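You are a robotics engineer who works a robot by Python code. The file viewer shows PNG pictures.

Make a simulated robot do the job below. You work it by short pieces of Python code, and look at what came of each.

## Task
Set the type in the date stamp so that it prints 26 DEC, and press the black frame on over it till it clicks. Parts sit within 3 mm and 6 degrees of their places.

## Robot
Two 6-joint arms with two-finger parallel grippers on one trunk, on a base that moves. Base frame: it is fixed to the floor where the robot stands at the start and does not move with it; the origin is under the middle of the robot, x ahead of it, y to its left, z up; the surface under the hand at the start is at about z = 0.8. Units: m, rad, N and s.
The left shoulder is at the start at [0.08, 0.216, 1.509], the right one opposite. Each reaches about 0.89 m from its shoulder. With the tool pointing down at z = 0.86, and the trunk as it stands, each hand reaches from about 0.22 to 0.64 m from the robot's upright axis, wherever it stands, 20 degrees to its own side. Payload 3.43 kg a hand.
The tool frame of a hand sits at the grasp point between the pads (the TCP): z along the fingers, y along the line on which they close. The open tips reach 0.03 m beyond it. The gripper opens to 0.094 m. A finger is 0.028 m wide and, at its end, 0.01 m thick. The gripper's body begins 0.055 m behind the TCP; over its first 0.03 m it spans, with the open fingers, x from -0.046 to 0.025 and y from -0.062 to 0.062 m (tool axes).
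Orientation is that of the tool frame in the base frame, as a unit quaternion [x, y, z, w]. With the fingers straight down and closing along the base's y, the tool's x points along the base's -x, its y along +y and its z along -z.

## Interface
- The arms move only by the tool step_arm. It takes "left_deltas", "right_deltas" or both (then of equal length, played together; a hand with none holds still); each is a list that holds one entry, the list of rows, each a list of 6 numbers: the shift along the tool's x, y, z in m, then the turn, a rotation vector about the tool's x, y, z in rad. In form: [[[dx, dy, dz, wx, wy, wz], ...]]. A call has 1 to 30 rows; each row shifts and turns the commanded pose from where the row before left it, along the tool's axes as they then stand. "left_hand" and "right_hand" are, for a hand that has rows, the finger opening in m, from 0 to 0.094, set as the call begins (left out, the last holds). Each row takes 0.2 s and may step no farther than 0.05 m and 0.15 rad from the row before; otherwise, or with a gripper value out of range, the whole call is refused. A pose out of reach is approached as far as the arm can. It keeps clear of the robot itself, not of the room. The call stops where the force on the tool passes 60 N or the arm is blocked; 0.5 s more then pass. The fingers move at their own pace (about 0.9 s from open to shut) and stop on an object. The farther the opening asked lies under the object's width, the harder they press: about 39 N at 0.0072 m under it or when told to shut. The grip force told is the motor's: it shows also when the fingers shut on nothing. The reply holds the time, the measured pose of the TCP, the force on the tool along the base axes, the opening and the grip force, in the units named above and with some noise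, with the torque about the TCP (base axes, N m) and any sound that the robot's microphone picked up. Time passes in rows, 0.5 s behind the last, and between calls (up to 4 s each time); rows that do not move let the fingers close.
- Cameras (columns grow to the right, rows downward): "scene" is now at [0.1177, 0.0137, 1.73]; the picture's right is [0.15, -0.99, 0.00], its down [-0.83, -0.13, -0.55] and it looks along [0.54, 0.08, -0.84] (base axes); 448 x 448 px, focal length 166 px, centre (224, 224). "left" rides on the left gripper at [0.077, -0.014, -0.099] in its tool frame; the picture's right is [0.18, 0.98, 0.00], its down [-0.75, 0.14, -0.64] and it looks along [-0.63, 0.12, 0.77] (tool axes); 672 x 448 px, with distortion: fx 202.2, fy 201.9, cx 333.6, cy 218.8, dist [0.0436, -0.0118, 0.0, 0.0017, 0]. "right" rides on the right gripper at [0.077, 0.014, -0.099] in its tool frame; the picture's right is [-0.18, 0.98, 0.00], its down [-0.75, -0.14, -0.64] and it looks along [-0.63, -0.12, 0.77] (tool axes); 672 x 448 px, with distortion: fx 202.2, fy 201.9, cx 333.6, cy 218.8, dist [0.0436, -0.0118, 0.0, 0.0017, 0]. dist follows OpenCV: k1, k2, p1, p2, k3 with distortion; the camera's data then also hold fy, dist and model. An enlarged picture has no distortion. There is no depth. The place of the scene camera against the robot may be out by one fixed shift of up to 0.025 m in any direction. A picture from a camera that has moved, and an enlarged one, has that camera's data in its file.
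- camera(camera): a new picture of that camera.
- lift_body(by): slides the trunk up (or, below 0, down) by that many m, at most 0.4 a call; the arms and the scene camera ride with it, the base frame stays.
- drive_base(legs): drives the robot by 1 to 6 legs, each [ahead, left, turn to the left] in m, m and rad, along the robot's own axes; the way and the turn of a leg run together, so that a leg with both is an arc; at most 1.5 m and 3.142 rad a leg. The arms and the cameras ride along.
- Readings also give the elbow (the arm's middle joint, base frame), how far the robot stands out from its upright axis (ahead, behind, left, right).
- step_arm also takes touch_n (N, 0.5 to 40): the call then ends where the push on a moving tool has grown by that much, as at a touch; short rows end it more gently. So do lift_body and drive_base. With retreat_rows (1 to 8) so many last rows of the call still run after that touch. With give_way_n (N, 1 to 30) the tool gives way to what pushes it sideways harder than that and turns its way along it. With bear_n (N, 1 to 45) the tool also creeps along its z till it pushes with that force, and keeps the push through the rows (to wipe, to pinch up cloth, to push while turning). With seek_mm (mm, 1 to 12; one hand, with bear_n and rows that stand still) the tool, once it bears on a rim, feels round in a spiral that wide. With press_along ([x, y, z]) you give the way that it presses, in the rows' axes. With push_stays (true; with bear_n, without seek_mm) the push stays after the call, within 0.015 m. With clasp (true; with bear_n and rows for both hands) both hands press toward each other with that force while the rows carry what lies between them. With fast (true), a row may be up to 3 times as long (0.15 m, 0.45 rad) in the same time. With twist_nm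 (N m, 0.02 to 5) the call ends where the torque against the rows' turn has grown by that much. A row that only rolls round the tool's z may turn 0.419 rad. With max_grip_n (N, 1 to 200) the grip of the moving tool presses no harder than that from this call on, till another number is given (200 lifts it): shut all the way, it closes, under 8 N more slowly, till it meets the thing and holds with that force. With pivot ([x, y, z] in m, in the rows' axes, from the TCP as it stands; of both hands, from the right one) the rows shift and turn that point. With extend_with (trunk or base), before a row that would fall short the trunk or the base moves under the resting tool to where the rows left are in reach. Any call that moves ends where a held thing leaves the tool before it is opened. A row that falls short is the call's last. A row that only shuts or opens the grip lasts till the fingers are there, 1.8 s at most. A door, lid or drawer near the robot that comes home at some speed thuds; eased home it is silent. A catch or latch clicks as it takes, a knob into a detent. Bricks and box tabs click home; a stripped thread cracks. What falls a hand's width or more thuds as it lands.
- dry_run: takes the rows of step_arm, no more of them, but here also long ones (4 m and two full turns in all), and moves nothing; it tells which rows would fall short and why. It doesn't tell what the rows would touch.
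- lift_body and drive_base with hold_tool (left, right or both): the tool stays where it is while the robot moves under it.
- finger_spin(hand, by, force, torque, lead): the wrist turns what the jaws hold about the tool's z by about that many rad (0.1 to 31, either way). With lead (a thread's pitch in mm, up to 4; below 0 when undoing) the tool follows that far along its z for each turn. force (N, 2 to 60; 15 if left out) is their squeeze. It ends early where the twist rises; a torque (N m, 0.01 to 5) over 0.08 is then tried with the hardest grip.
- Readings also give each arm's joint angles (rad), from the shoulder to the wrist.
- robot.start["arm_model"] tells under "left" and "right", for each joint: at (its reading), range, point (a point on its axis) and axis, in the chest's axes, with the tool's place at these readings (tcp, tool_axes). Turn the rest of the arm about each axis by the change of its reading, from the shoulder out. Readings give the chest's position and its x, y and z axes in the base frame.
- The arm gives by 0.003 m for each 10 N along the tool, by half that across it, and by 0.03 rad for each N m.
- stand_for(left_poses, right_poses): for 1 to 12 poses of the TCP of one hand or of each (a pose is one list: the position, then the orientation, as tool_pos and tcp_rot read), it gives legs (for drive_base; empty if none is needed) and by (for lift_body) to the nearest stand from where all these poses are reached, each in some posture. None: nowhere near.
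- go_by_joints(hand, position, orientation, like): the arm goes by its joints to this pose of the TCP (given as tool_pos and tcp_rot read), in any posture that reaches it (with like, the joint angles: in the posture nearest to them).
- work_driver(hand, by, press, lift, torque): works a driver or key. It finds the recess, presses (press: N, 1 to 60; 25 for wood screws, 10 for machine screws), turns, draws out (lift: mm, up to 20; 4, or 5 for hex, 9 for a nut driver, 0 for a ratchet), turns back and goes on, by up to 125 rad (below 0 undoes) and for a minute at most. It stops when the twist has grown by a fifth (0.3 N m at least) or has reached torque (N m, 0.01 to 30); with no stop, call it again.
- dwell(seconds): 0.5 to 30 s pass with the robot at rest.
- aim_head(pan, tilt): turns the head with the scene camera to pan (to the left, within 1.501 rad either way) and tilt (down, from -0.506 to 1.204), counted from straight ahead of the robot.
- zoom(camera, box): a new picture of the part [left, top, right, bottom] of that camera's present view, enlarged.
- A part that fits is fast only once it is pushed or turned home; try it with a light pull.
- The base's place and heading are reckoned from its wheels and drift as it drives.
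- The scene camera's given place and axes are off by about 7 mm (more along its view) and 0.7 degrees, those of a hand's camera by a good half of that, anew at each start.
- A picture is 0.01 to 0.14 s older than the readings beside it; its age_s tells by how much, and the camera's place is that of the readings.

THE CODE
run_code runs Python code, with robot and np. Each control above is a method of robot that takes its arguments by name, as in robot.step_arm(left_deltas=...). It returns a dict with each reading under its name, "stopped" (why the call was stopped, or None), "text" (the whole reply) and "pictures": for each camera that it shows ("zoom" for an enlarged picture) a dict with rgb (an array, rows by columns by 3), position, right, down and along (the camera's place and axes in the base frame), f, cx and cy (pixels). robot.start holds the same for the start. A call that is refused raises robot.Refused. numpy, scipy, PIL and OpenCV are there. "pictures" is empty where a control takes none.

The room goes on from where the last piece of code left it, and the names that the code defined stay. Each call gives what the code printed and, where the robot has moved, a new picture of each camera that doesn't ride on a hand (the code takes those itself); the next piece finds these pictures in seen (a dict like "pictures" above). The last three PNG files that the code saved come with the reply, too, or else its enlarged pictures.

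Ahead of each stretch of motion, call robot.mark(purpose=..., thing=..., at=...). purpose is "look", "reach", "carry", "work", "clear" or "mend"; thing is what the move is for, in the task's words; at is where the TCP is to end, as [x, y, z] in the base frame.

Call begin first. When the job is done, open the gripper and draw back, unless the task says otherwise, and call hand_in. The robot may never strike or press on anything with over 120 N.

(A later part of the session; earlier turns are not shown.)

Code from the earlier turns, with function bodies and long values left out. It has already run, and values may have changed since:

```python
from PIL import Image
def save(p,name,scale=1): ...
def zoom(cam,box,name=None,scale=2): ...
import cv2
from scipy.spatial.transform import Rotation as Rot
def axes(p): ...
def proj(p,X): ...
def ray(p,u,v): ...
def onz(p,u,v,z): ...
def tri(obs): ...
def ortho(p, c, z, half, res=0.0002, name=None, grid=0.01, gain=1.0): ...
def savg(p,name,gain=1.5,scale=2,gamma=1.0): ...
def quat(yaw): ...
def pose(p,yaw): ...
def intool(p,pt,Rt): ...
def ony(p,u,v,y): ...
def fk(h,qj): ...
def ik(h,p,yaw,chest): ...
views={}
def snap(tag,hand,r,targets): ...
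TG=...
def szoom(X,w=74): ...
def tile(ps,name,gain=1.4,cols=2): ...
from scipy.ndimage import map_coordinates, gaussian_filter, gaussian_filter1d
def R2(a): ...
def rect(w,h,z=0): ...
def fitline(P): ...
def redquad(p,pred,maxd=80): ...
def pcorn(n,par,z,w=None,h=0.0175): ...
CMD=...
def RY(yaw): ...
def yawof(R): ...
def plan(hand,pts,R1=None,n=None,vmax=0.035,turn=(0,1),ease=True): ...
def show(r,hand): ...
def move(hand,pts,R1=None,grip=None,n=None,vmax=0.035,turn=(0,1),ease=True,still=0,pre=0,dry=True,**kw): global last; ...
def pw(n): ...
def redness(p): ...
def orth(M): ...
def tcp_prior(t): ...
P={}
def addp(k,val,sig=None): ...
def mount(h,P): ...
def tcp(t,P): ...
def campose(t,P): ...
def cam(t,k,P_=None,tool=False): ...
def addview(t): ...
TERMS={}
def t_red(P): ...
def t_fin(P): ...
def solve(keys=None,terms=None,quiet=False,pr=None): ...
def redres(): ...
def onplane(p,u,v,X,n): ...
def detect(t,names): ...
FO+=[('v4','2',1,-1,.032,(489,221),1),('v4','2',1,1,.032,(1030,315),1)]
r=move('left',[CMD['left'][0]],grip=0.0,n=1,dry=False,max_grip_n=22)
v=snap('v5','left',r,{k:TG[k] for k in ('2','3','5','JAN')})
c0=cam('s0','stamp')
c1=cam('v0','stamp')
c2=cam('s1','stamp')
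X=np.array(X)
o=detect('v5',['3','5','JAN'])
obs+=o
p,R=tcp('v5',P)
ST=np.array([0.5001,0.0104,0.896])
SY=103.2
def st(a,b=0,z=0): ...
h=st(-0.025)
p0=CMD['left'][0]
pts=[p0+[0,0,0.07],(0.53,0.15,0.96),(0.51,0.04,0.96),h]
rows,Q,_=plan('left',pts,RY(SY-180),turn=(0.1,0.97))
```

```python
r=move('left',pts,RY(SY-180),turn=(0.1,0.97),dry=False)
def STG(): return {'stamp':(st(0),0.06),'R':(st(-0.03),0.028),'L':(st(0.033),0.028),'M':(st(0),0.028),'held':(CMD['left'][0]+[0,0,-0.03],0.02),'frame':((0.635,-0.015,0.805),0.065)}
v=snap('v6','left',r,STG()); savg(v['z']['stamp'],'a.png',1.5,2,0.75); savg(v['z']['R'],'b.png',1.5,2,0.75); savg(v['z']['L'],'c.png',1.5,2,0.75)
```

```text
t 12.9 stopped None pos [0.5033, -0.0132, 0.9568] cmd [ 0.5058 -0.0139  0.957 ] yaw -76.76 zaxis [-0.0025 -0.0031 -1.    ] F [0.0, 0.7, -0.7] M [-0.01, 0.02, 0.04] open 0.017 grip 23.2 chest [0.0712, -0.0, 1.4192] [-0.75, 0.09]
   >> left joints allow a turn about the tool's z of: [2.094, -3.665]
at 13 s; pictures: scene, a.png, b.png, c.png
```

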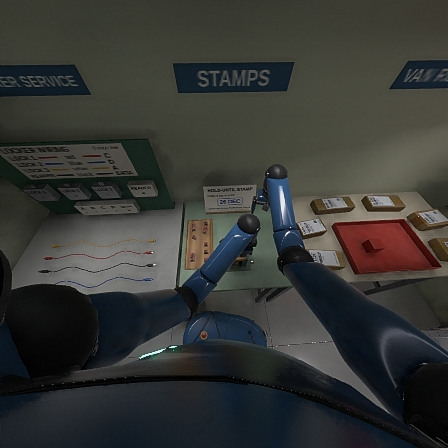

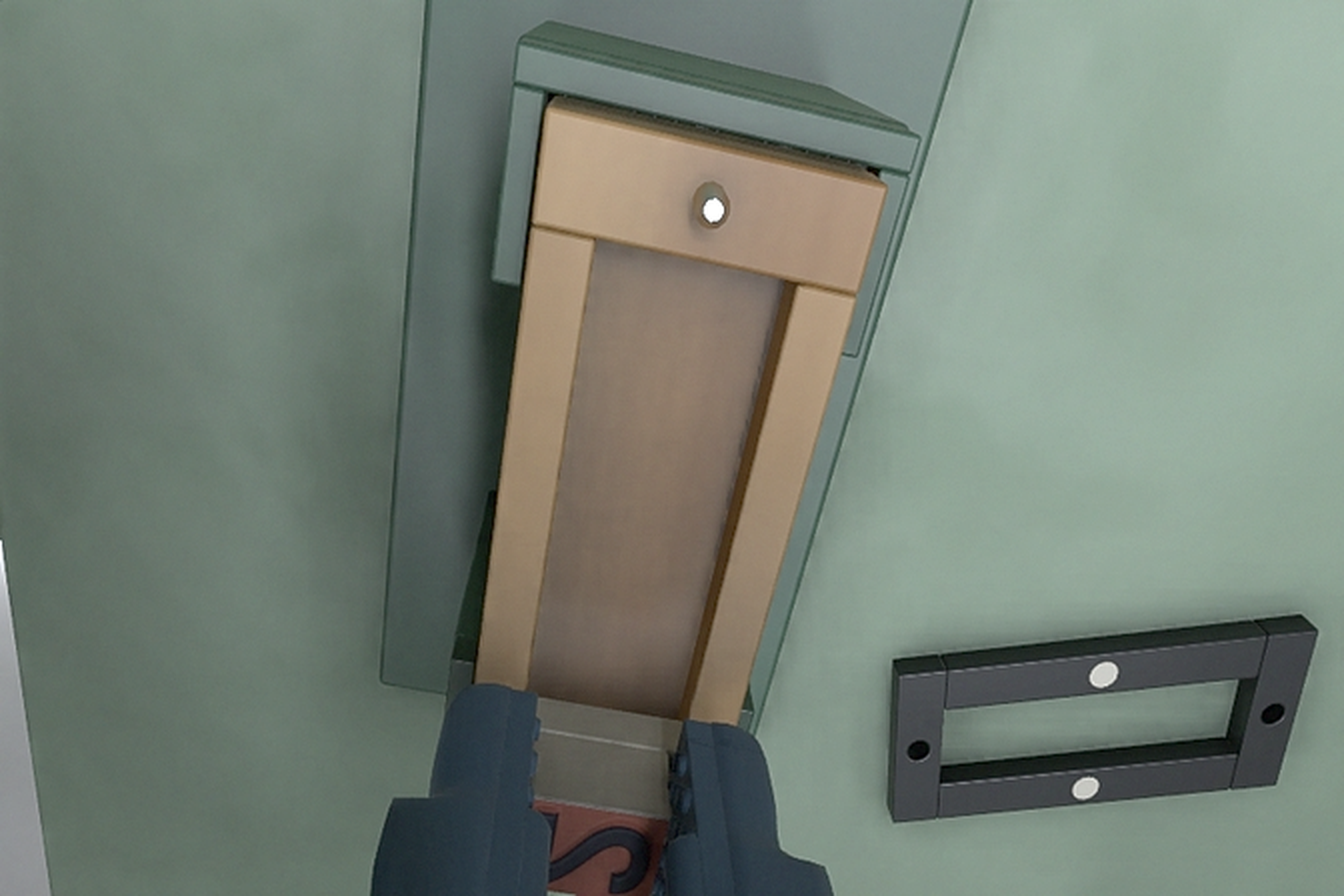

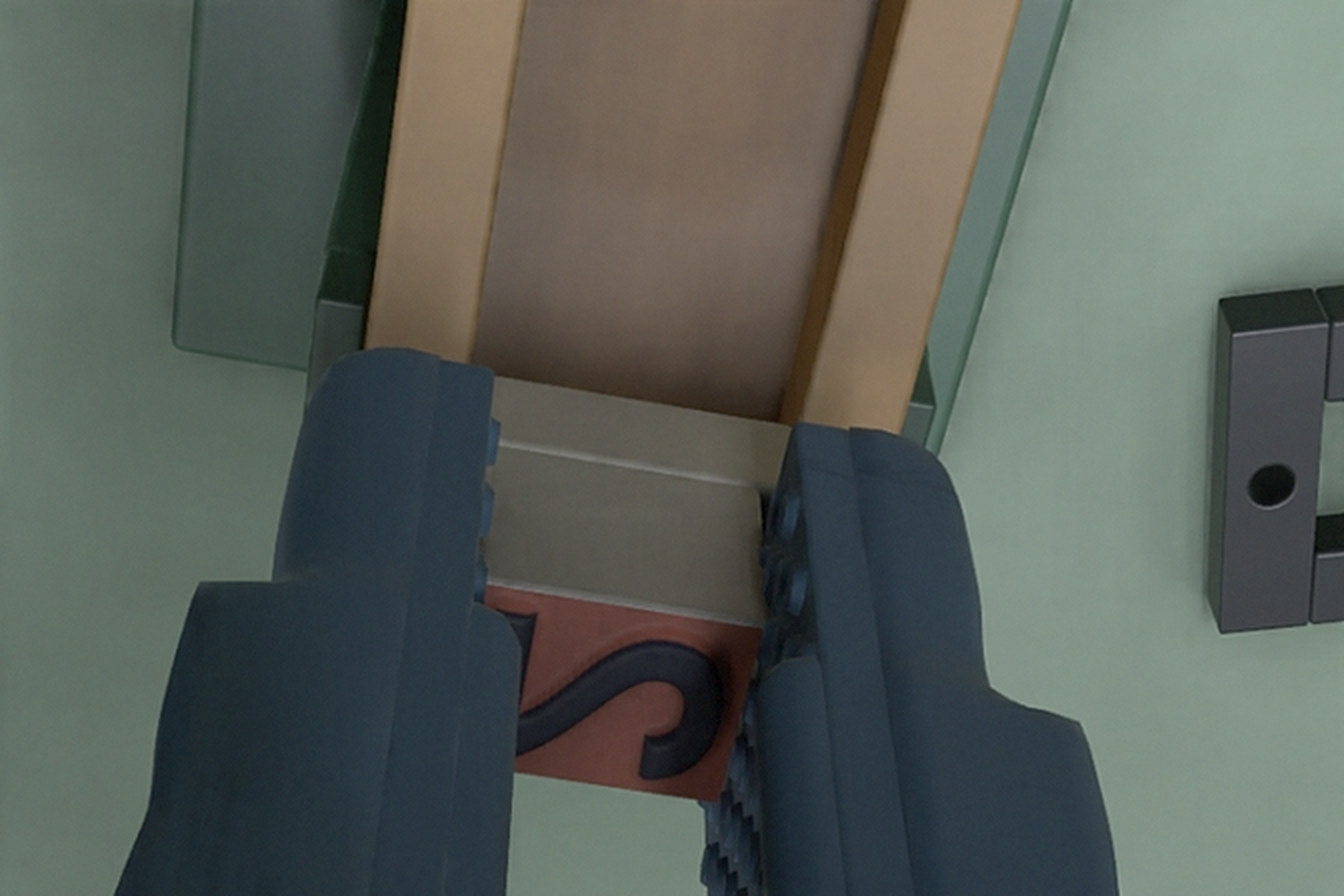

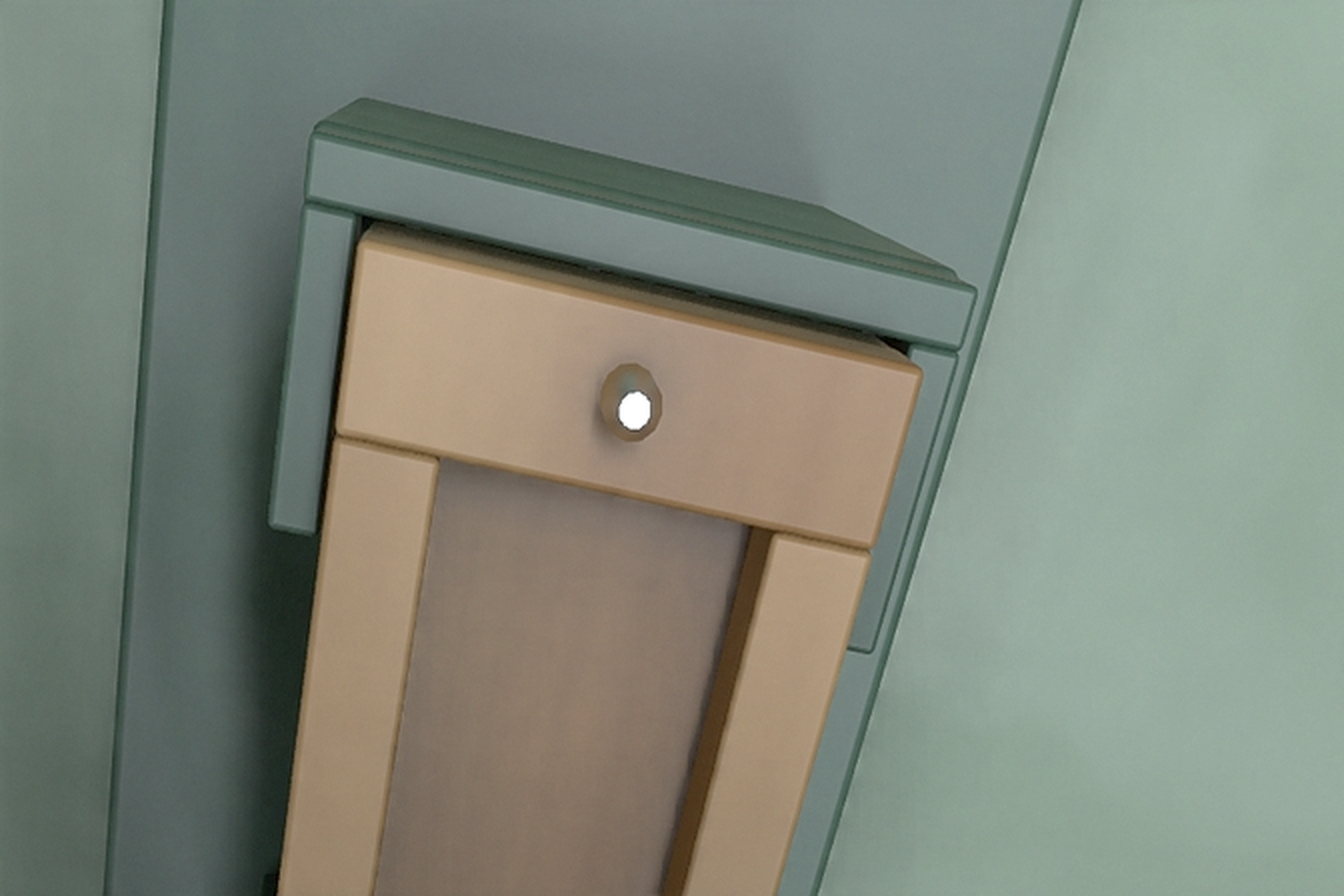

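```python
addview('v6')
addp('st',[0.5001,0.0104,0.896,103.2]); addp('sd',[0.0345,0.0125,0.0465,0.02,0.0085,0.0405,0.0075],0.003)
addp('fr',[0.635,-0.015,0.806,30.]); addp('fd',[0.015],0.003)
def stp(P,a,b,z=0,k='st'): s=P[k]; return s[:3]+R2(s[3])@np.array([a,b,z])
def lm(n,P):
    A,B,AO,BO,D,AP,HP=P['sd']; k=n[0]
    if k=='in': return stp(P,n[1]*A,n[2]*B)
    if k=='seam': return stp(P,n[1]*A,n[2]*BO)
    if k=='out': return stp(P,n[1]*AO,n[2]*BO)
    if k=='floor': return stp(P,n[1]*A,n[2]*B,-D)
    if k=='pin': return stp(P,n[1]*AP,0,HP)
    if k=='hole': return stp(P,n[1]*AP,0,0,'fr')
    if k=='dot': return stp(P,0,n[1]*P['fd'][0],0.0002,'fr')
PO=[]
def addpts(t,k,lst,s=1.0):
    for n,uv in lst: PO.append((t,k,n,np.array(uv)/2,s))
addpts('s0','stamp',[(('in',1,-1),(309,515)),(('in',1,1),(317,601)),(('in',-1,1),(576,586)),(('in',-1,-1),(563,502)),(('pin',1),(290,548)),(('pin',-1),(593,532)),(('hole',1),(496,194)),(('hole',-1),(604,409)),(('dot',1),(506.5,314)),(('dot',-1),(593,284))],0.8)
addpts('s1','stamp',[(('in',1,-1),(302,491)),(('in',1,1),(310,581)),(('in',-1,1),(576,565)),(('in',-1,-1),(563,477)),(('pin',1),(282,526)),(('pin',-1),(595,508)),(('hole',1),(495,150)),(('hole',-1),(605,370)),(('dot',1),(505,272)),(('dot',-1),(593,242))],0.8)
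addpts('v0','stamp',[(('in',1,-1),(694,344)),(('in',1,1),(551,117)),(('in',-1,1),(101,148)),(('in',-1,-1),(272,370)),(('pin',1),(620,227)),(('pin',-1),(92,260)),(('hole',-1),(873,764)),(('seam',1,1),(507,40)),(('seam',1,-1),(731,405)),(('seam',-1,1),(40,72)),(('seam',-1,-1),(318,432)),(('floor',-1,1),(180,156)),(('out',1,1),(583,35)),(('out',1,-1),(799,402)),(('out',-1,-1),(250,436))],0.8)
addpts('v0','a',[(('dot',1),(86,551)),(('dot',-1),(29,579)),(('hole',1),(150,663))],0.8)
addpts('r0','a',[(('dot',1),(257.5,492)),(('dot',-1),(187,558)),(('hole',1),(283,619)),(('hole',-1),(152,419))],0.8)
addpts('v6','L',[(('pin',1),(634,410)),(('in',1,1),(439,458)),(('in',1,-1),(772,533)),(('seam',1,1),(334,434)),(('seam',1,-1),(872,550)),(('out',1,1),(359,239)),(('out',1,-1),(923,370))],1.0)
addpts('v6','stamp',[(('hole',-1),(918,749)),(('hole',1),(1272,713)),(('dot',1),(1103,674)),(('dot',-1),(1085,788))],0.6)
def t_pts(P):
    C={}; out=[]
    for t,k,n,uv,s in PO:
        if (t,k) not in C: C[t,k]=cam(t,k,P)
        out.append((proj(C[t,k],lm(n,P))[0]-uv)/s)
    return np.concatenate(out)
TERMS['pts']=t_pts
solve(pr=['m_left','m_right','ztop','red','fin','st','sd','fr','fd','d_v6'])
e=t_pts(P).reshape(-1,2); print([(o[0],o[2],x.round(1)) for o,x in zip(PO,e) if abs(x).max()>1.0])
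def overlay(t,k,segs,name,gain=1.5,gamma=0.75,c=None):
    c=c or cam(t,k); a=(np.clip(np.asarray(c['rgb'])/255*gain,0,1)**gamma*255).astype(np.uint8)
    a=cv2.resize(a,None,fx=2,fy=2,interpolation=cv2.INTER_CUBIC)
    for X,col in segs:
        X=np.array(X)
        for i in range(len(X)-1):
            n=max(2,int(np.linalg.norm(X[i+1]-X[i])/0.001))
            for u in proj(c,np.linspace(X[i],X[i+1],n))*2-0.5:
                if abs(u).max()<5000: cv2.circle(a,(int(u[0]*16),int(u[1]*16)),16,col,-1,cv2.LINE_AA,4)
    if name: Image.fromarray(a).save(name)
    return a
def stsegs():
    o=[(1,1),(1,-1),(-1,-1),(-1,1),(1,1)]
    return [([lm((k,)+s,P) for s in o],c) for k,c in (('in',(0,255,255)),('out',(0,255,0)),('floor',(0,0,255)))]
overlay('v6','M',stsegs(),'a.png'); savg(views['v6']['z']['held'],'b.png',1.5,2,0.75)
p,R=tcp('v6',P); print(p,yawof(Rot.from_matrix(R)),R[:,2])
```

```text
{'red': 0.43, 'fin': 0.4, 'pts': 0.46}
m_left [ 0.00333  0.0008  -0.00622 -0.0005  -0.00312 -0.00029] +- [0.0004 0.0002 0.0009 0.001  0.0012 0.0016]
m_right [-0.00153  0.00067  0.00043 -0.00112 -0.0029   0.00993] +- [0.0016 0.0015 0.0014 0.0035 0.0034 0.0023]
ztop [0.8298] +- [0.0011]
red [0.01299 0.03902 0.01699] +- [0.     0.0001 0.    ]
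fin [0.01385 0.00067 0.03027] +- [0.0003 0.0001 0.0007]
st [  0.49973   0.01012   0.89648 103.1775 ] +- [0.0005 0.0005 0.0011 0.1154]
sd [0.03452 0.01239 0.04591 0.01994 0.00985 0.04062 0.00701] +- [0.0001 0.0001 0.0001 0.0001 0.0002 0.0001 0.0002]
fr [ 0.63032 -0.01406  0.80804 30.52998] +- [0.0006 0.0006 0.0012 0.2122]
fd [0.01485] +- [0.0002]
d_v6 [ 0.00052  0.0001   0.00001  0.00013 -0.00017  0.0001 ] +- [0.0004 0.0004 0.0004 0.0008 0.0008 0.0007]
[('s0', ('in', -1, 1), array([-1.1,  0.1])), ('v0', ('in', -1, 1), array([-1.4, -0.5])), ('v0', ('pin', -1), array([0.1, 1.3])), ('v0', ('seam', 1, 1), array([-1.1,  0.2])), ('v0', ('out', 1, -1), array([ 1. , -0.2])), ('v6', ('in', 1, -1), array([ 0.1, -1.1])), ('v6', ('seam', 1, -1), array([-0.4,  1.3]))]
[ 0.5032 -0.0129  0.9569] -76.80082582566219 [-0.0022 -0.0035 -1.    ]
at 13 s; pictures: a.png, b.png
```

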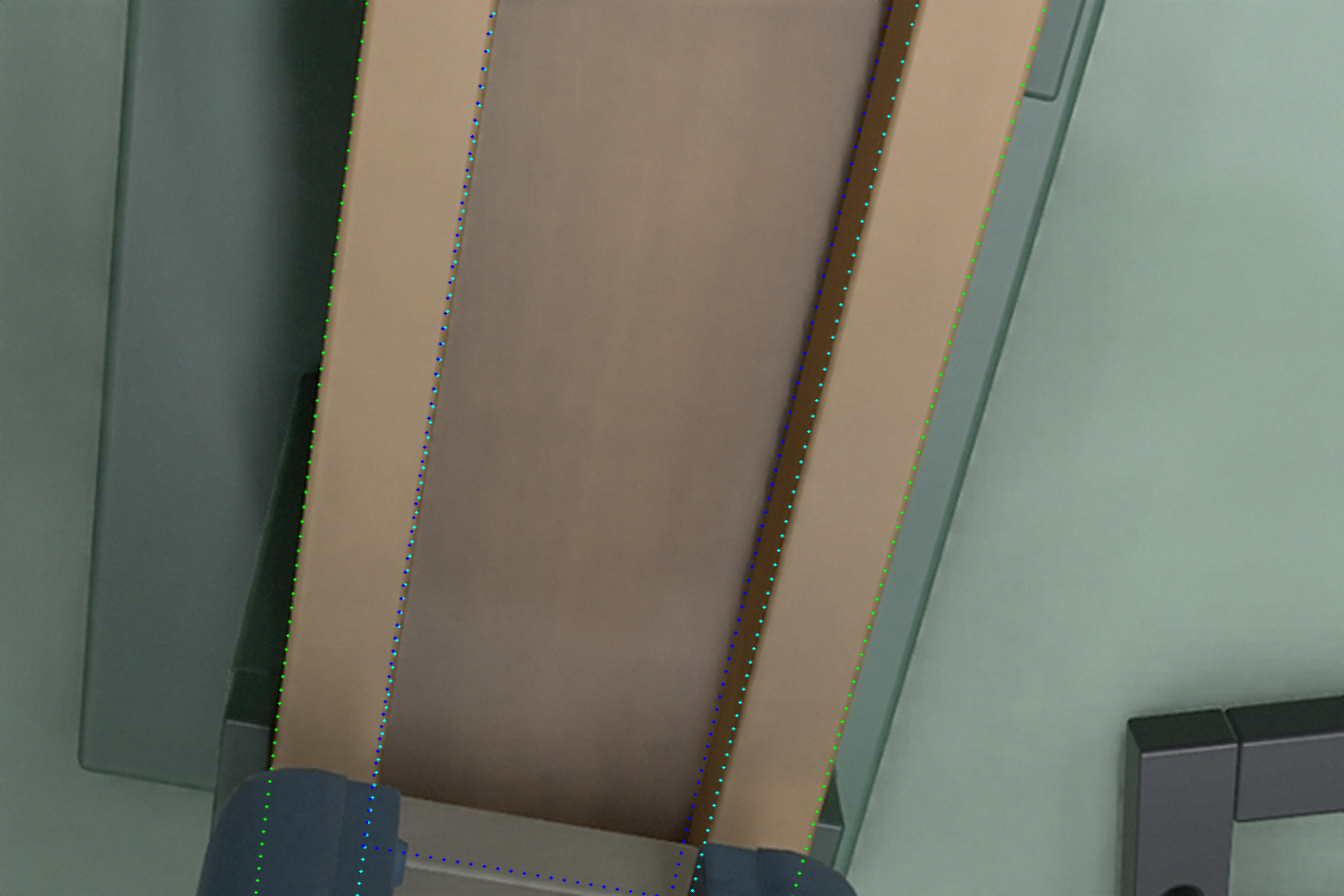

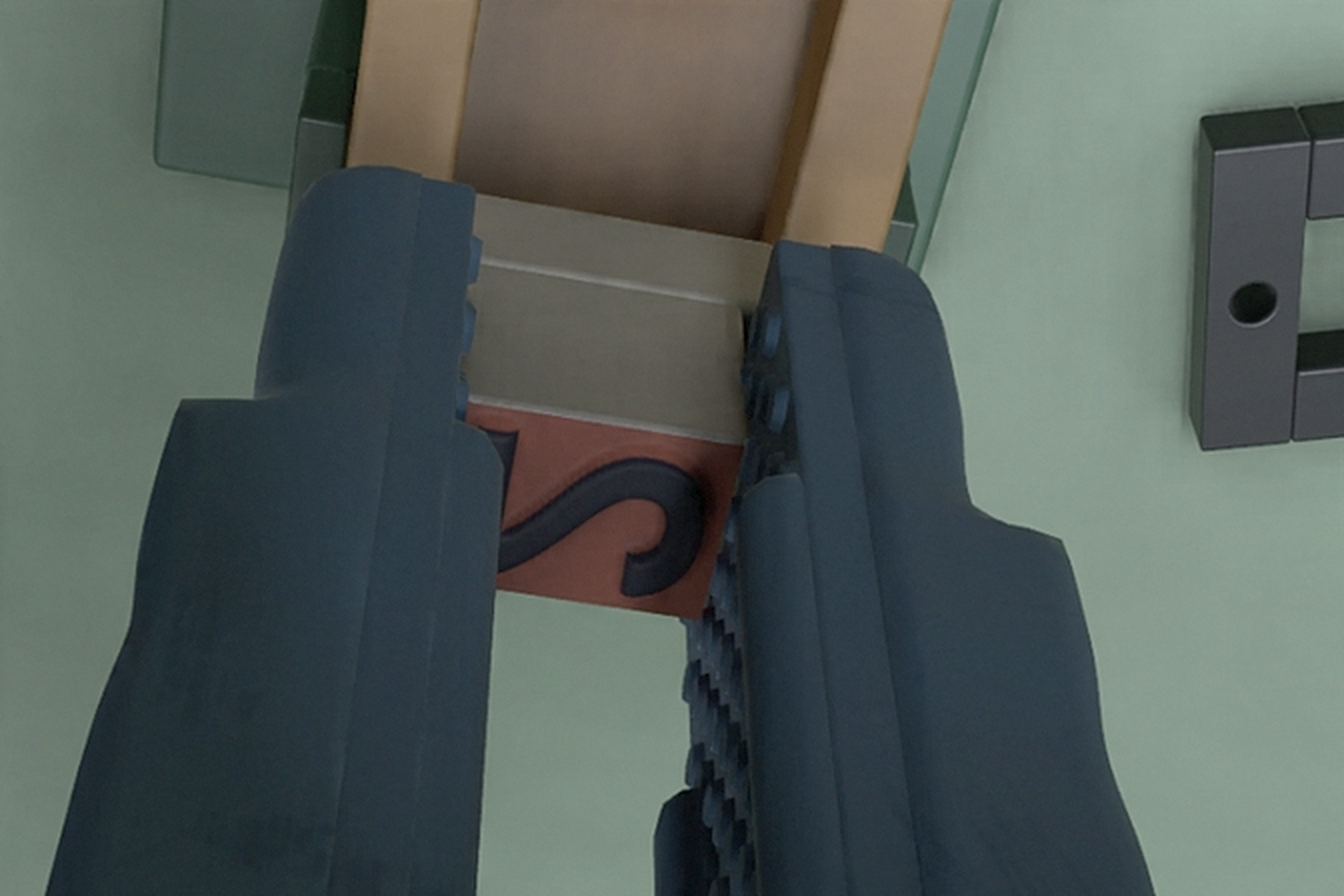

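```python
c=cam('v4','2'); pp=P['p_2b']; c2=np.r_[pp[:2],P['ztop']]; Rp=R2(pp[2])
for uv in [(539,240),(889,303),(529,303),(895,373),(574,317),(850,366),(565,450),(857,498),(700,268),(700,337)]:
    print(uv,Rp.T@(onplane(c,uv[0]/2,uv[1]/2,c2+Rp[:,0]*0.007,Rp[:,0])-c2)*1000)
print('far flange corner',Rp.T@(onplane(c,502/2,487/2,c2-Rp[:,0]*0.007,Rp[:,0])-c2)*1000)
p5,R5=tcp('v5',P); ztool=p5[2]-P['ztop'][0]; print('top in tool z',ztool)
c=cam('v6','held',tool=True)
for uv in [(470,403),(742,445),(498,591),(699,619)]: print(uv,onz(c,uv[0]/2,uv[1]/2,ztool)*1000)
xf=onz(c,600/2,423/2,ztool)[0]+0.0005
for uv in [(478,194),(770,243),(741,308),(743,438),(485,263)]: print(uv,onplane(c,uv[0]/2,uv[1]/2,np.array([xf,0,0]),np.array([1.,0,0]))*1000)
for uv in [(475,186),(777,241)]: print('finger',onz(c,uv[0]/2,uv[1]/2,P['fin'][2])*1000)
def inst(X): return R2(P['st'][3]).T@(np.array(X)-P['st'][:3])
p,R=tcp('v6',P); HB=np.array([xf-0.007,0,ztool+0.025]); print('held bottom in stamp',inst(p+R@HB)*1000, 'cmd',inst(CMD['left'][0])*1000,'tcp',inst(p)*1000)
```

```text
(539, 240) [  7.      12.0058 -25.2944]
(889, 303) [  7.     -11.8263 -25.7897]
(529, 303) [  7.      12.0566 -16.5019]
(895, 373) [  7.     -11.8008 -16.26  ]
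(574, 317) [  7.       9.1325 -15.7729]
(850, 366) [  7.      -8.8117 -16.0785]
(565, 450) [7.     8.7648 0.2641]
(857, 498) [ 7.     -8.7324 -0.2005]
(700, 268) [  7.       1.1728 -25.6597]
(700, 337) [  7.       1.0197 -16.2205]
far flange corner [ -7.      11.8523 -16.816 ]
top in tool z 0.018948413158898725
(470, 403) [ 5.8512 -7.9048 18.9484]
(742, 445) [ 5.9819  8.4073 18.9484]
(498, 591) [-7.1475 -4.2249 18.9484]
(699, 619) [-6.9468  8.5145 18.9484]
(478, 194) [ 6.4181 -8.627  44.5588]
(770, 243) [ 6.4181 11.3042 44.7319]
(741, 308) [ 6.4181  8.9006 34.9569]
(743, 438) [ 6.4181  8.3743 19.0273]
(485, 263) [ 6.4181 -7.7707 35.2049]
finger [13.9508 -9.3174 30.2685]
finger [13.7561  9.3305 30.2685]
held bottom in stamp [-23.9269   1.9972  16.4746] cmd [-24.815   -0.4297  60.5198] tcp [-23.2186   1.8686  60.421 ]
at 13 s; pictures: none, as the robot has not moved
```

```python
def profile(c,X0,X1,nvec,rng=0.002,step=0.00002,ns=60):
    s=np.arange(-rng,rng+1e-9,step); base=np.linspace(X0,X1,ns)
    X=(base[:,None,:]+s[None,:,None]*np.array(nvec)).reshape(-1,3); uv=proj(c,X)-0.5
    a=np.asarray(c['rgb']).astype(float)
    pr=np.stack([map_coordinates(a[...,i],[uv[:,1],uv[:,0]],order=1,mode='constant',cval=np.nan).reshape(ns,-1) for i in range(3)],-1)
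    ok=~np.isnan(pr).any((1,2))
    return s,(pr[ok].mean(0) if ok.sum()>ns*0.5 else None)
def plotprof(items,name):
    im=np.full((220*len(items),1000,3),255,np.uint8)
    for j,(lab,s,pr) in enumerate(items):
        y0=220*j; f=lambda x:int((x-s[0])/(s[-1]-s[0])*999)
        for g in np.arange(np.ceil(s[0]/0.0005)*0.0005,s[-1],0.0005):
            cv2.line(im,(f(g),y0),(f(g),y0+200),(200,200,200),1); cv2.putText(im,'%.1f'%(g*1000),(f(g)-12,y0+213),0,0.4,(0,0,0),1)
        for i,col in enumerate([(255,0,0),(0,150,0),(0,0,255)]):
            cv2.polylines(im,[np.array([[f(x),int(y0+200-y/pr.max()*190)] for x,y in zip(s,pr[:,i])])],False,col,1,cv2.LINE_AA)
        cv2.putText(im,lab,(5,y0+15),0,0.5,(0,0,0),1)
    Image.fromarray(im).save(name)
c=cam('v6','M'); eb=R2(P['st'][3])[:,1]; it=[]
for lab,b in [('near out',0.02),('near in',0.0124),('far in',-0.0134),('far out',-0.02)]:
    s,pr=profile(c,stp(P,-0.005,b),stp(P,0.015,b),eb,0.003); it.append((lab,s+b,pr))
plotprof(it,'a.png'); print(inst(c['position'])*1000)
```

```text
[ 57.4076  14.791  165.4466]
at 13 s; pictures: a.png
```

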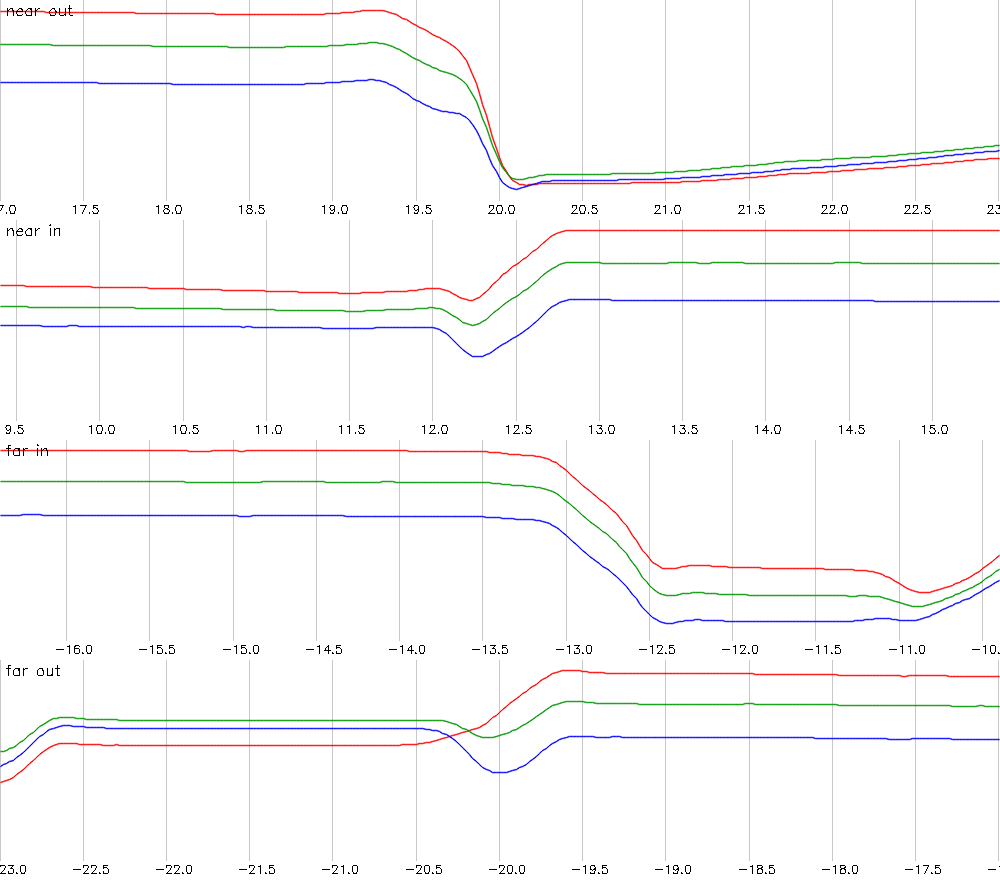

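```python
P['st'][:3]=stp(P,0,-0.00016); P['sd'][1]=0.01232; P['sd'][3]=0.02005
def edges_def(side):
    E=[]
    for a0,a1 in [(-0.015,-0.005),(-0.005,0.005),(0.005,0.015),(0.015,0.024),(0.026,0.033)]:
        for b in (0.02,0.0125,-0.0128,-0.02): E.append(((side*a0,side*b),(side*a1,side*b),1))
    for b0,b1 in [(0.014,0.019),(-0.019,-0.014),(-0.01,-0.003),(0.003,0.011)]: E.append(((side*0.0345,side*b0),(side*0.0345,side*b1),0))
    for b0,b1 in [(0.005,0.018),(-0.018,-0.005)]: E.append(((side*0.0459,side*b0),(side*0.0459,side*b1),0))
    return E
def bestcam(t,X0,X1,keys=('L','M','R','held')):
    best=None
    for k in keys:
        if k not in views[t]['z']: continue
        c=cam(t,k); uv=proj(c,[X0,X1]); m=min(uv.min(),672-uv[:,0].max(),448-uv[:,1].max())
        if m>5 and (best is None or m>best[0]): best=(m,k,c)
    return best
def maketpl(t,E):
    T=[]
    for e in E:
        X0,X1=stp(P,*e[0]),stp(P,*e[1]); b=bestcam(t,X0,X1)
        if b is None: continue
        s,pr=profile(b[2],X0,X1,R2(P['st'][3])[:,e[2]],0.0009); T.append((e,gaussian_filter1d(np.log(pr+15),4,axis=0,order=1)))
    return T
TPL=maketpl('v6',edges_def(1))
LO={}
def t_lines(P,ts=None):
    out=[np.zeros(1)]
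    for t in (ts or LO):
        C={}
        for k,e,uv in LO[t]:
            if k not in C: C[k]=cam(t,k,P)
            q=proj(C[k],[stp(P,*e[0]),stp(P,*e[1])]); d=(q[1]-q[0])/np.linalg.norm(q[1]-q[0]); w=uv-q[0]
            out.append([(d[0]*w[1]-d[1]*w[0])/0.4])
    return np.concatenate(out)
def locate(t,T,keep=lambda e:True,rng0=0.002,verbose=True):
    if 'd_'+t not in P: addp('d_'+t,np.zeros(6),[.0007]*3+[.0008]*3)
    for rng in (rng0,0.0006):
        L=[]
        for e,g in T:
            if not keep(e): continue
            X0,X1=stp(P,*e[0]),stp(P,*e[1]); b=bestcam(t,X0,X1); nv=R2(P['st'][3])[:,e[2]]
            if b is None: continue
            s,pr=profile(b[2],X0,X1,nv,0.0009+rng)
            if pr is None: continue
            G=gaussian_filter1d(np.log(pr+15),4,axis=0,order=1); n=len(g)
            sc_=np.array([(G[i:i+n]*g).sum()/(np.linalg.norm(G[i:i+n])*np.linalg.norm(g)+1e-9) for i in range(len(G)-n+1)])
            i=int(np.argmax(sc_))
            if sc_[i]>0.75 and 0<i<len(sc_)-1: L.append((b[1],e,proj(b[2],(X0+X1)/2+nv*s[i+n//2])[0]))
        LO[t]=L; TERMS['_l']=lambda Q:t_lines(Q,[t]); solve(keys=['d_'+t],terms=['_l'],quiet=True); res=TERMS.pop('_l')(P)
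    p,R=tcp(t,P)
    if verbose: print(t,len(L),'edges, rms px %.2f'%(0.4*np.sqrt((res**2).mean())),'d',P['d_'+t]*1000)
    return p,R
def report(t,HB,hand='left'):
    p,R=tcp(t,P); print('held bottom in stamp',inst(p+R@HB)*1000,'| tcp-cmd',(inst(p)-inst(CMD[hand][0]))*1000,'| yaw %.2f'%yawof(Rot.from_matrix(R)),'tool z in stamp',R2(P['st'][3]).T@R[:,2]); return inst(p+R@HB)
locate('v6',TPL); HB=np.array([-0.0006,0,0.0449]); report('v6',HB)
def dst(a,b,z): return R2(P['st'][3])@np.array([a,b,z])
robot.mark(purpose="carry",thing="type piece 2",at=[0.506,-0.016,0.9315])
p0=CMD['left'][0]
r=move('left',[p0+dst(-0.001,-0.0017,-0.005),p0+dst(-0.001,-0.0017,-0.0135)],n=4,still=2,dry=False)
v=snap('v7','left',r,STG()); locate('v7',TPL); report('v7',HB); overlay('v7','M',stsegs(),'a.png');
```

```text
v6 26 edges, rms px 0.00 d [ 0.525   0.0936  0.0114  0.0134 -0.0752 -0.009 ]
held bottom in stamp [-23.9547   2.1615  15.5198] | tcp-cmd [ 1.5936  2.2946 -0.1022] | yaw -76.81 tool z in stamp [-0.003  0.003 -1.   ]
t 14.2 stopped None pos [0.5071, -0.0138, 0.9432] cmd [ 0.5077 -0.0145  0.9435] yaw -76.76 zaxis [-0.0025 -0.0031 -1.    ] F [0.3, -0.2, -0.2] M [-0.01, -0.02, 0.0] open 0.017 grip 22.5 chest [0.0711, 0.0001, 1.4192] [-0.75, 0.09]
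   >> left_mean force: [-0.25, 0.14, 0.11]
   >> right_mean force: [0.29, -0.27, -0.09]
   >> left joints allow a turn about the tool's z of: [2.094, -3.665]
v7 26 edges, rms px 0.14 d [-0.0918 -0.6747  0.4538  0.0095  0.0584  0.4185]
held bottom in stamp [-26.3245  -0.37     2.4026] | tcp-cmd [0.1895 1.3986 0.2809] | yaw -76.74 tool z in stamp [-0.0022  0.0045 -1.    ]
at 14 s; pictures: scene, a.png
```

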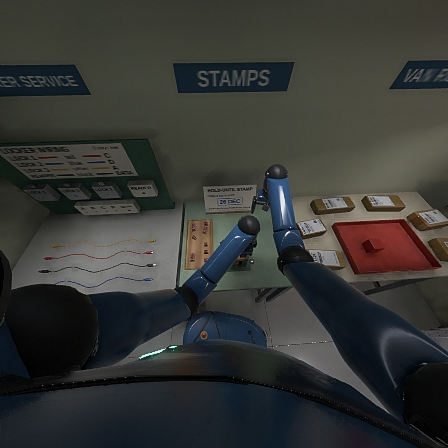

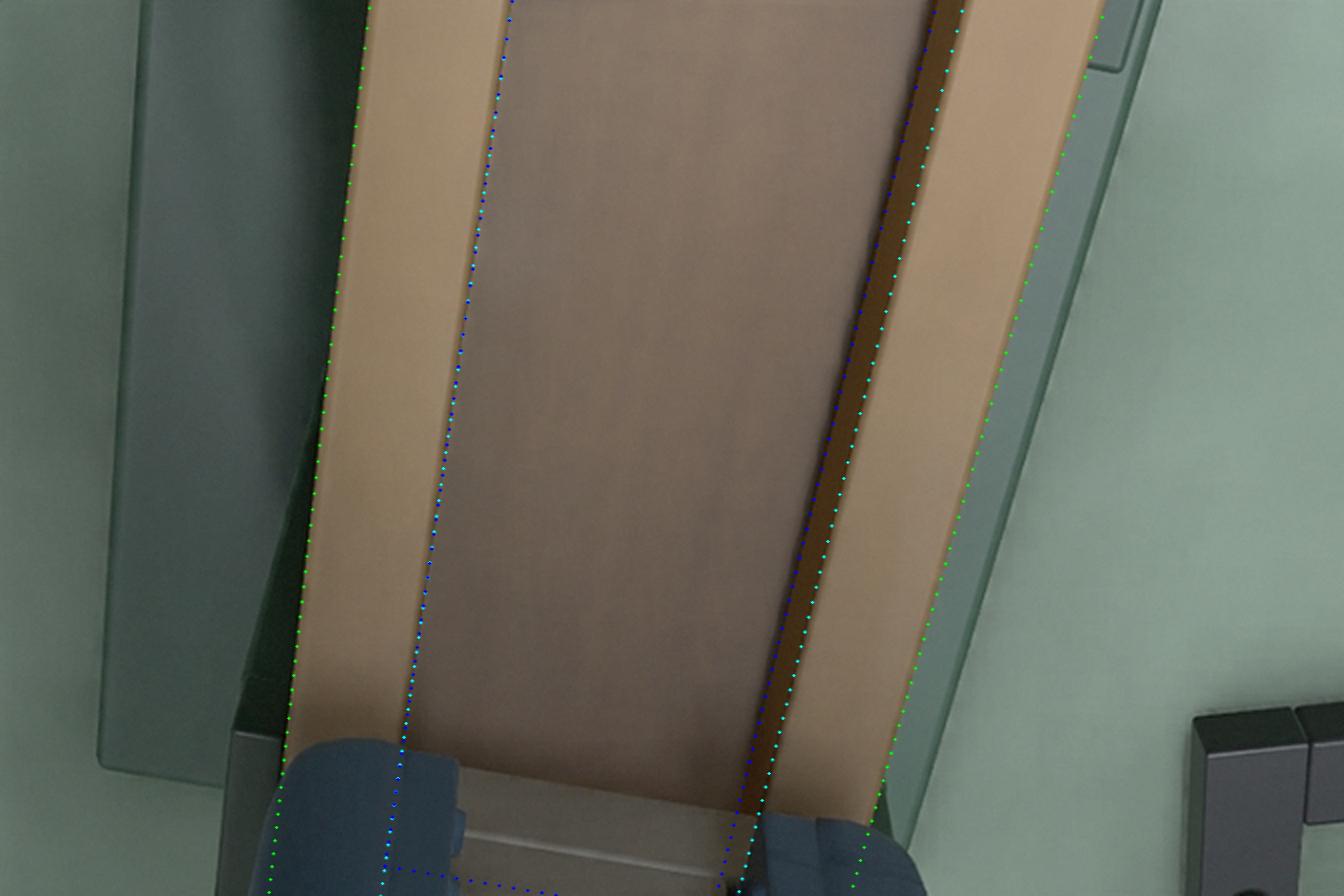

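```python
p0=CMD['left'][0]
r=move('left',[p0+dst(0.0002,0.0004,-0.0012)],n=1,still=2,dry=False)
v=snap('v8','left',r,STG()); locate('v8',TPL); report('v8',HB)
```

```text
t 15.0 stopped None pos [0.5064, -0.0152, 0.942] cmd [ 0.5073 -0.0144  0.9423] yaw -76.76 zaxis [-0.0025 -0.0031 -1.    ] F [-0.3, -0.8, -0.1] M [0.0, 0.03, 0.03] open 0.017 grip 23.2 chest [0.0711, 0.0001, 1.4192] [-0.75, 0.09]
   >> left_mean force: [0.38, -0.37, -0.26]
   >> right_mean force: [-0.04, -0.21, 0.04]
   >> left joints allow a turn about the tool's z of: [2.094, -3.665]
v8 26 edges, rms px 0.13 d [-0.4122 -0.3111  0.3489  0.0338  0.0537 -0.0042]
held bottom in stamp [-26.3863   0.0114   1.7274] | tcp-cmd [-0.0125  1.4534  0.8049] | yaw -76.71 tool z in stamp [-0.0035  0.0029 -1.    ]
at 15 s; pictures: scene, 110_zoom.png, 111_zoom.png, 112_zoom.png
```

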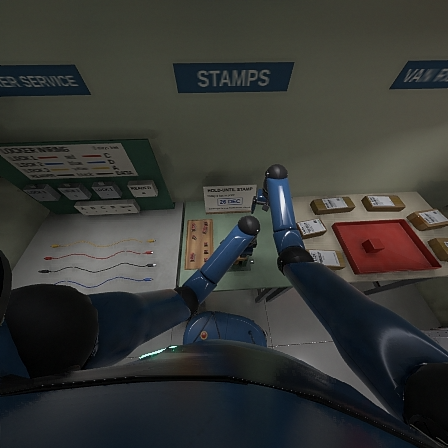

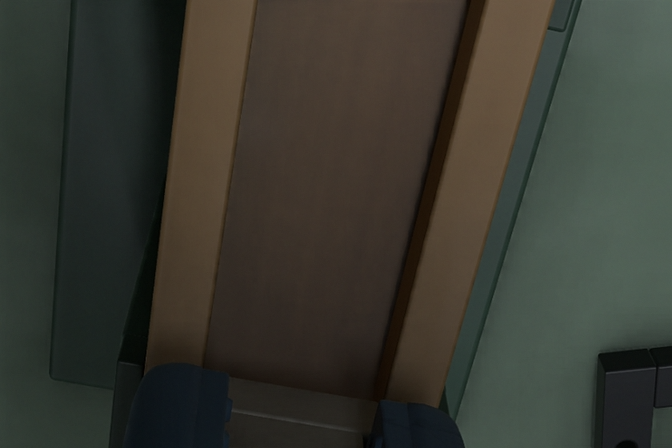

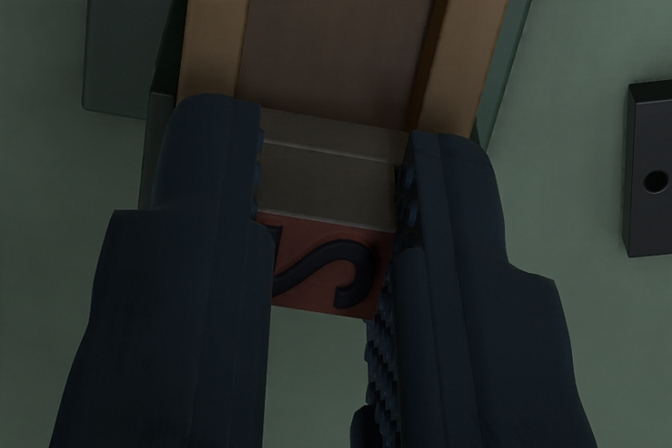

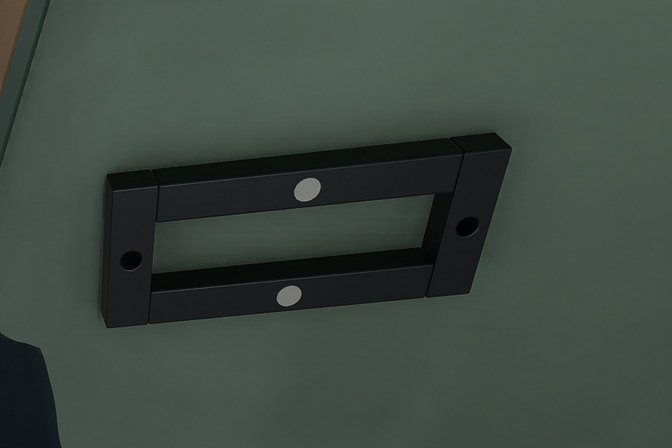

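```python
p0=CMD['left'][0]
r=move('left',[p0+dst(0,0,-0.0105)],n=7,ease=False,dry=False,touch_n=3)
v=snap('v9','left',r,STG()); locate('v9',TPL); report('v9',HB); savg(v['z']['held'],'a.png',1.5,1.5,0.75)
```

```text
t 16.8 stopped None pos [0.5073, -0.0143, 0.9325] cmd [ 0.5073 -0.0144  0.9318] yaw -76.76 zaxis [-0.0025 -0.0031 -1.    ] F [-0.4, -0.2, 0.6] M [-0.02, 0.05, 0.02] open 0.017 grip 22.8 chest [0.0711, 0.0001, 1.4192] [-0.75, 0.09]
   >> left joints allow a turn about the tool's z of: [2.094, -3.665]
v9 26 edges, rms px 0.20 d [-0.356  -0.6083  0.3642  0.1319  0.0165 -2.8378]
held bottom in stamp [-25.9422  -0.2592  -8.9584] | tcp-cmd [0.3787 1.1381 0.6199] | yaw -76.90 tool z in stamp [-0.0024  0.0038 -1.    ]
at 17 s; pictures: scene, a.png
```

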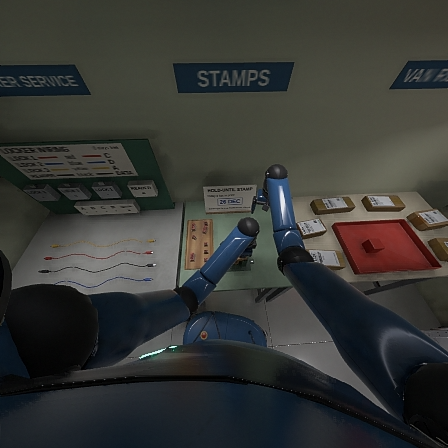

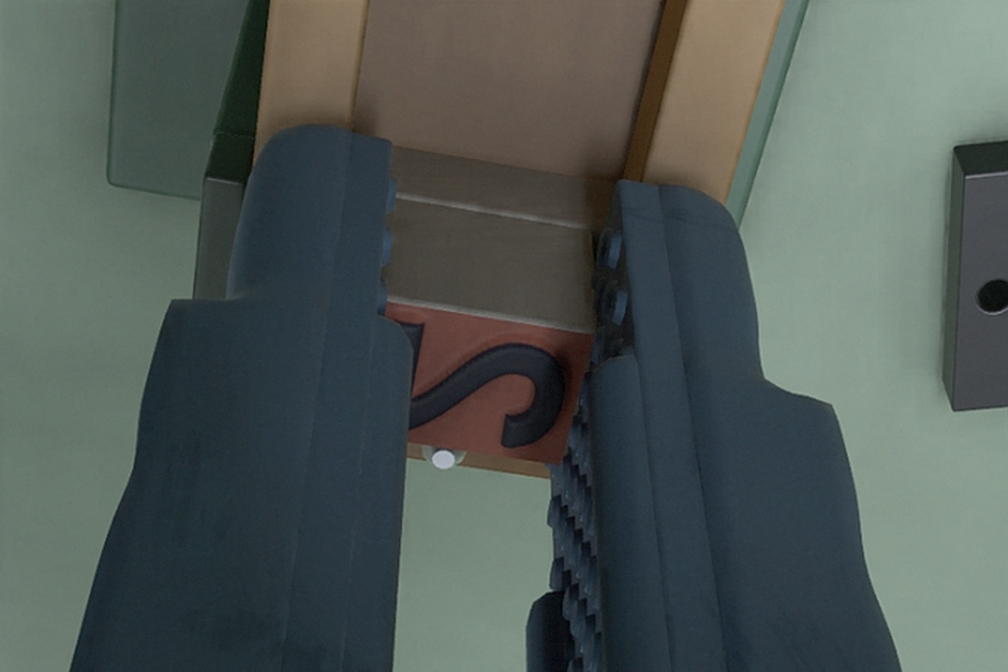

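```python
p0=CMD['left'][0]
r=move('left',[p0+dst(-0.0019,0.0001,-0.0009)],n=3,ease=False,still=2,dry=False)
v=snap('v10','left',r,STG()); locate('v10',TPL); report('v10',HB)
def heldsegs(t,HB,w=0.014):
    p,R=tcp(t,P); S=[]
    for ww,hh,dz,col in [(w,0.024,0,(255,255,0)),(w,0.018,-0.026,(255,0,255))]:
        X=rect(ww,hh,dz)+HB; X=X@R.T+p; S.append((np.vstack([X,X[:1]]),col))
    return S
def pinsegs():
    th=np.linspace(0,2*np.pi,13); return [([lm(('pin',s),P)+0.0011*np.array([np.cos(a),np.sin(a),0]) for a in th],(255,0,0)) for s in (1,-1)]
overlay('v10','held',stsegs()+heldsegs('v10',HB)+pinsegs(),'a.png');
```

```text
t 17.8 stopped None pos [0.5069, -0.0156, 0.9318] cmd [ 0.5076 -0.0163  0.9309] yaw -76.76 zaxis [-0.0025 -0.0031 -1.    ] F [0.8, 1.8, 1.1] M [0.02, -0.01, 0.03] open 0.017 grip 23.2 chest [0.0711, 0.0002, 1.4192] [-0.75, 0.09]
   >> left_mean force: [0.08, 0.47, 1.16]
   >> right_mean force: [-0.08, -0.18, 0.14]
   >> left joints allow a turn about the tool's z of: [2.094, -3.665]
v10 26 edges, rms px 0.19 d [ 0.2198 -0.6531  0.3935  0.1315  0.0071 -1.1717]
held bottom in stamp [-27.7026   0.2915  -9.3795] | tcp-cmd [0.4813 1.6106 1.0994] | yaw -76.76 tool z in stamp [-0.0015  0.0034 -1.    ]
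at 18 s; pictures: scene, a.png
```

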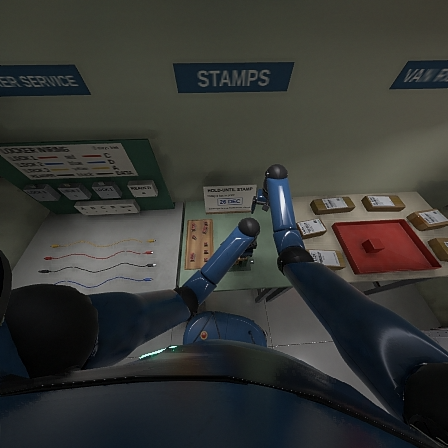

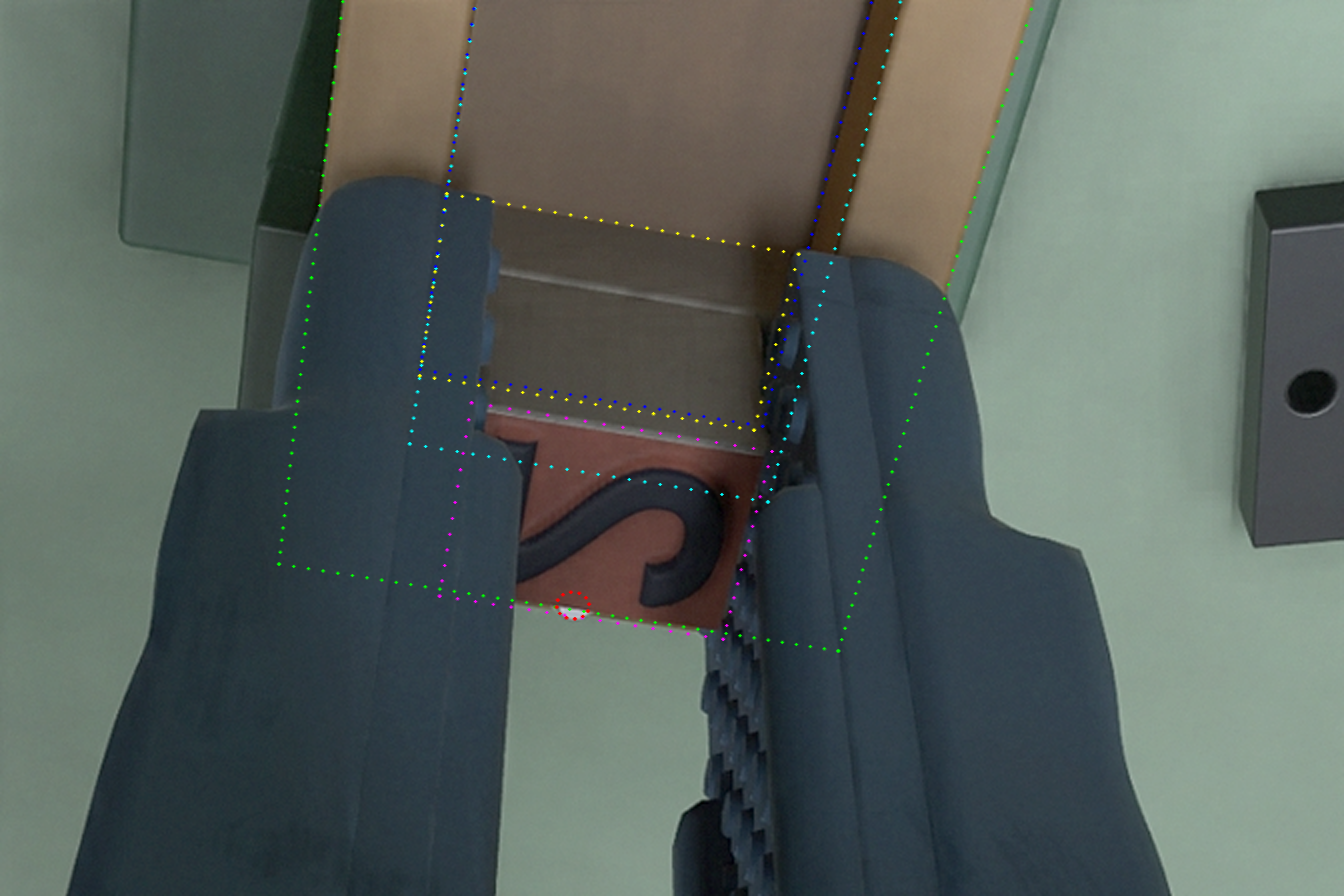

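```python
robot.mark(purpose="clear",thing="type piece 2",at=[0.508,-0.016,0.958])
r=move('left',[CMD['left'][0]],grip=0.034,n=1,dry=False)
v=snap('v11','left',r,STG()); locate('v11',TPL)
overlay('v11','held',stsegs()+pinsegs(),'a.png')
def inpocket(t,k,a0,w=0.013,z=0.0165):
    c=cam(t,k); X=np.array([stp(P,a0+x,y,z) for x,y,_ in rect(w,0.017)]); q=redquad(c,proj(c,X),maxd=40)
    if q is None: print('not found'); return
    Y=np.array([inst(onz(c,*u,P['st'][2]+z)) for u in q]); print('face corners',(Y[:,:2]*1000).round(2).tolist(),'centre',Y.mean(0)*1000); return q
inpocket('v11','held',-0.0275)
ERR=np.array([-0.0014,-0.0001,0.0008])
p6=P['p_6']; g6=np.r_[p6[:2],P['ztop'][0]+0.0185]+R2(p6[2])[:,0]*0.0085; print(g6)
p0=CMD['left'][0]; h=g6-ERR+[0,0,0.03]
pts=[p0+[0,0,0.029],(0.52,0.02,0.96),(0.58,0.2,0.955),h+[0,0,0.035],h]
rows,Q,_=plan('left',pts,RY(p6[2]),turn=(0.08,0.9)); print(Q)
d=move('left',pts,RY(p6[2]),turn=(0.08,0.9),dry='only')
```

```text
t 18.6 stopped None pos [0.5064, -0.0177, 0.9306] cmd [ 0.5076 -0.0163  0.9309] yaw -76.76 zaxis [-0.0012 -0.0016 -1.    ] F [-0.3, -0.5, 0.2] M [0.0, -0.03, 0.03] open 0.0339 grip 0.0 chest [0.0712, -0.0, 1.4192] [-0.75, 0.09]
   >> left_mean force: [0.22, 0.69, 0.55]
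   >> right_mean force: [-0.27, 0.4, -0.15]
   >> left joints allow a turn about the tool's z of: [2.094, -3.665]
v11 26 edges, rms px 0.18 d [ 0.2461  0.1658  0.7817  0.1398  0.0584 -0.3962]
face corners [[-21.2, 8.77], [-34.35, 8.75], [-34.36, -8.26], [-21.18, -8.27]] centre [-27.7736   0.2483  16.5   ]
[0.6063 0.2506 0.8483]
[[ 0.5076 -0.0163  0.9309]
 [ 0.5077 -0.0159  0.9387]
 [ 0.5107 -0.0073  0.9574]
 [ 0.5202  0.0208  0.9597]
 [ 0.5305  0.0517  0.959 ]
 [ 0.5409  0.0826  0.9582]
 [ 0.5512  0.1135  0.9574]
 [ 0.5617  0.1443  0.9557]
 [ 0.5726  0.1747  0.952 ]
 [ 0.5841  0.2043  0.9448]
 [ 0.5964  0.23    0.9295]
 [ 0.605   0.2457  0.9057]
 [ 0.6076  0.2504  0.8851]
 [ 0.6077  0.2507  0.8775]]
dry: 13 rows; every row is in reach
at 19 s; pictures: scene, a.png
```

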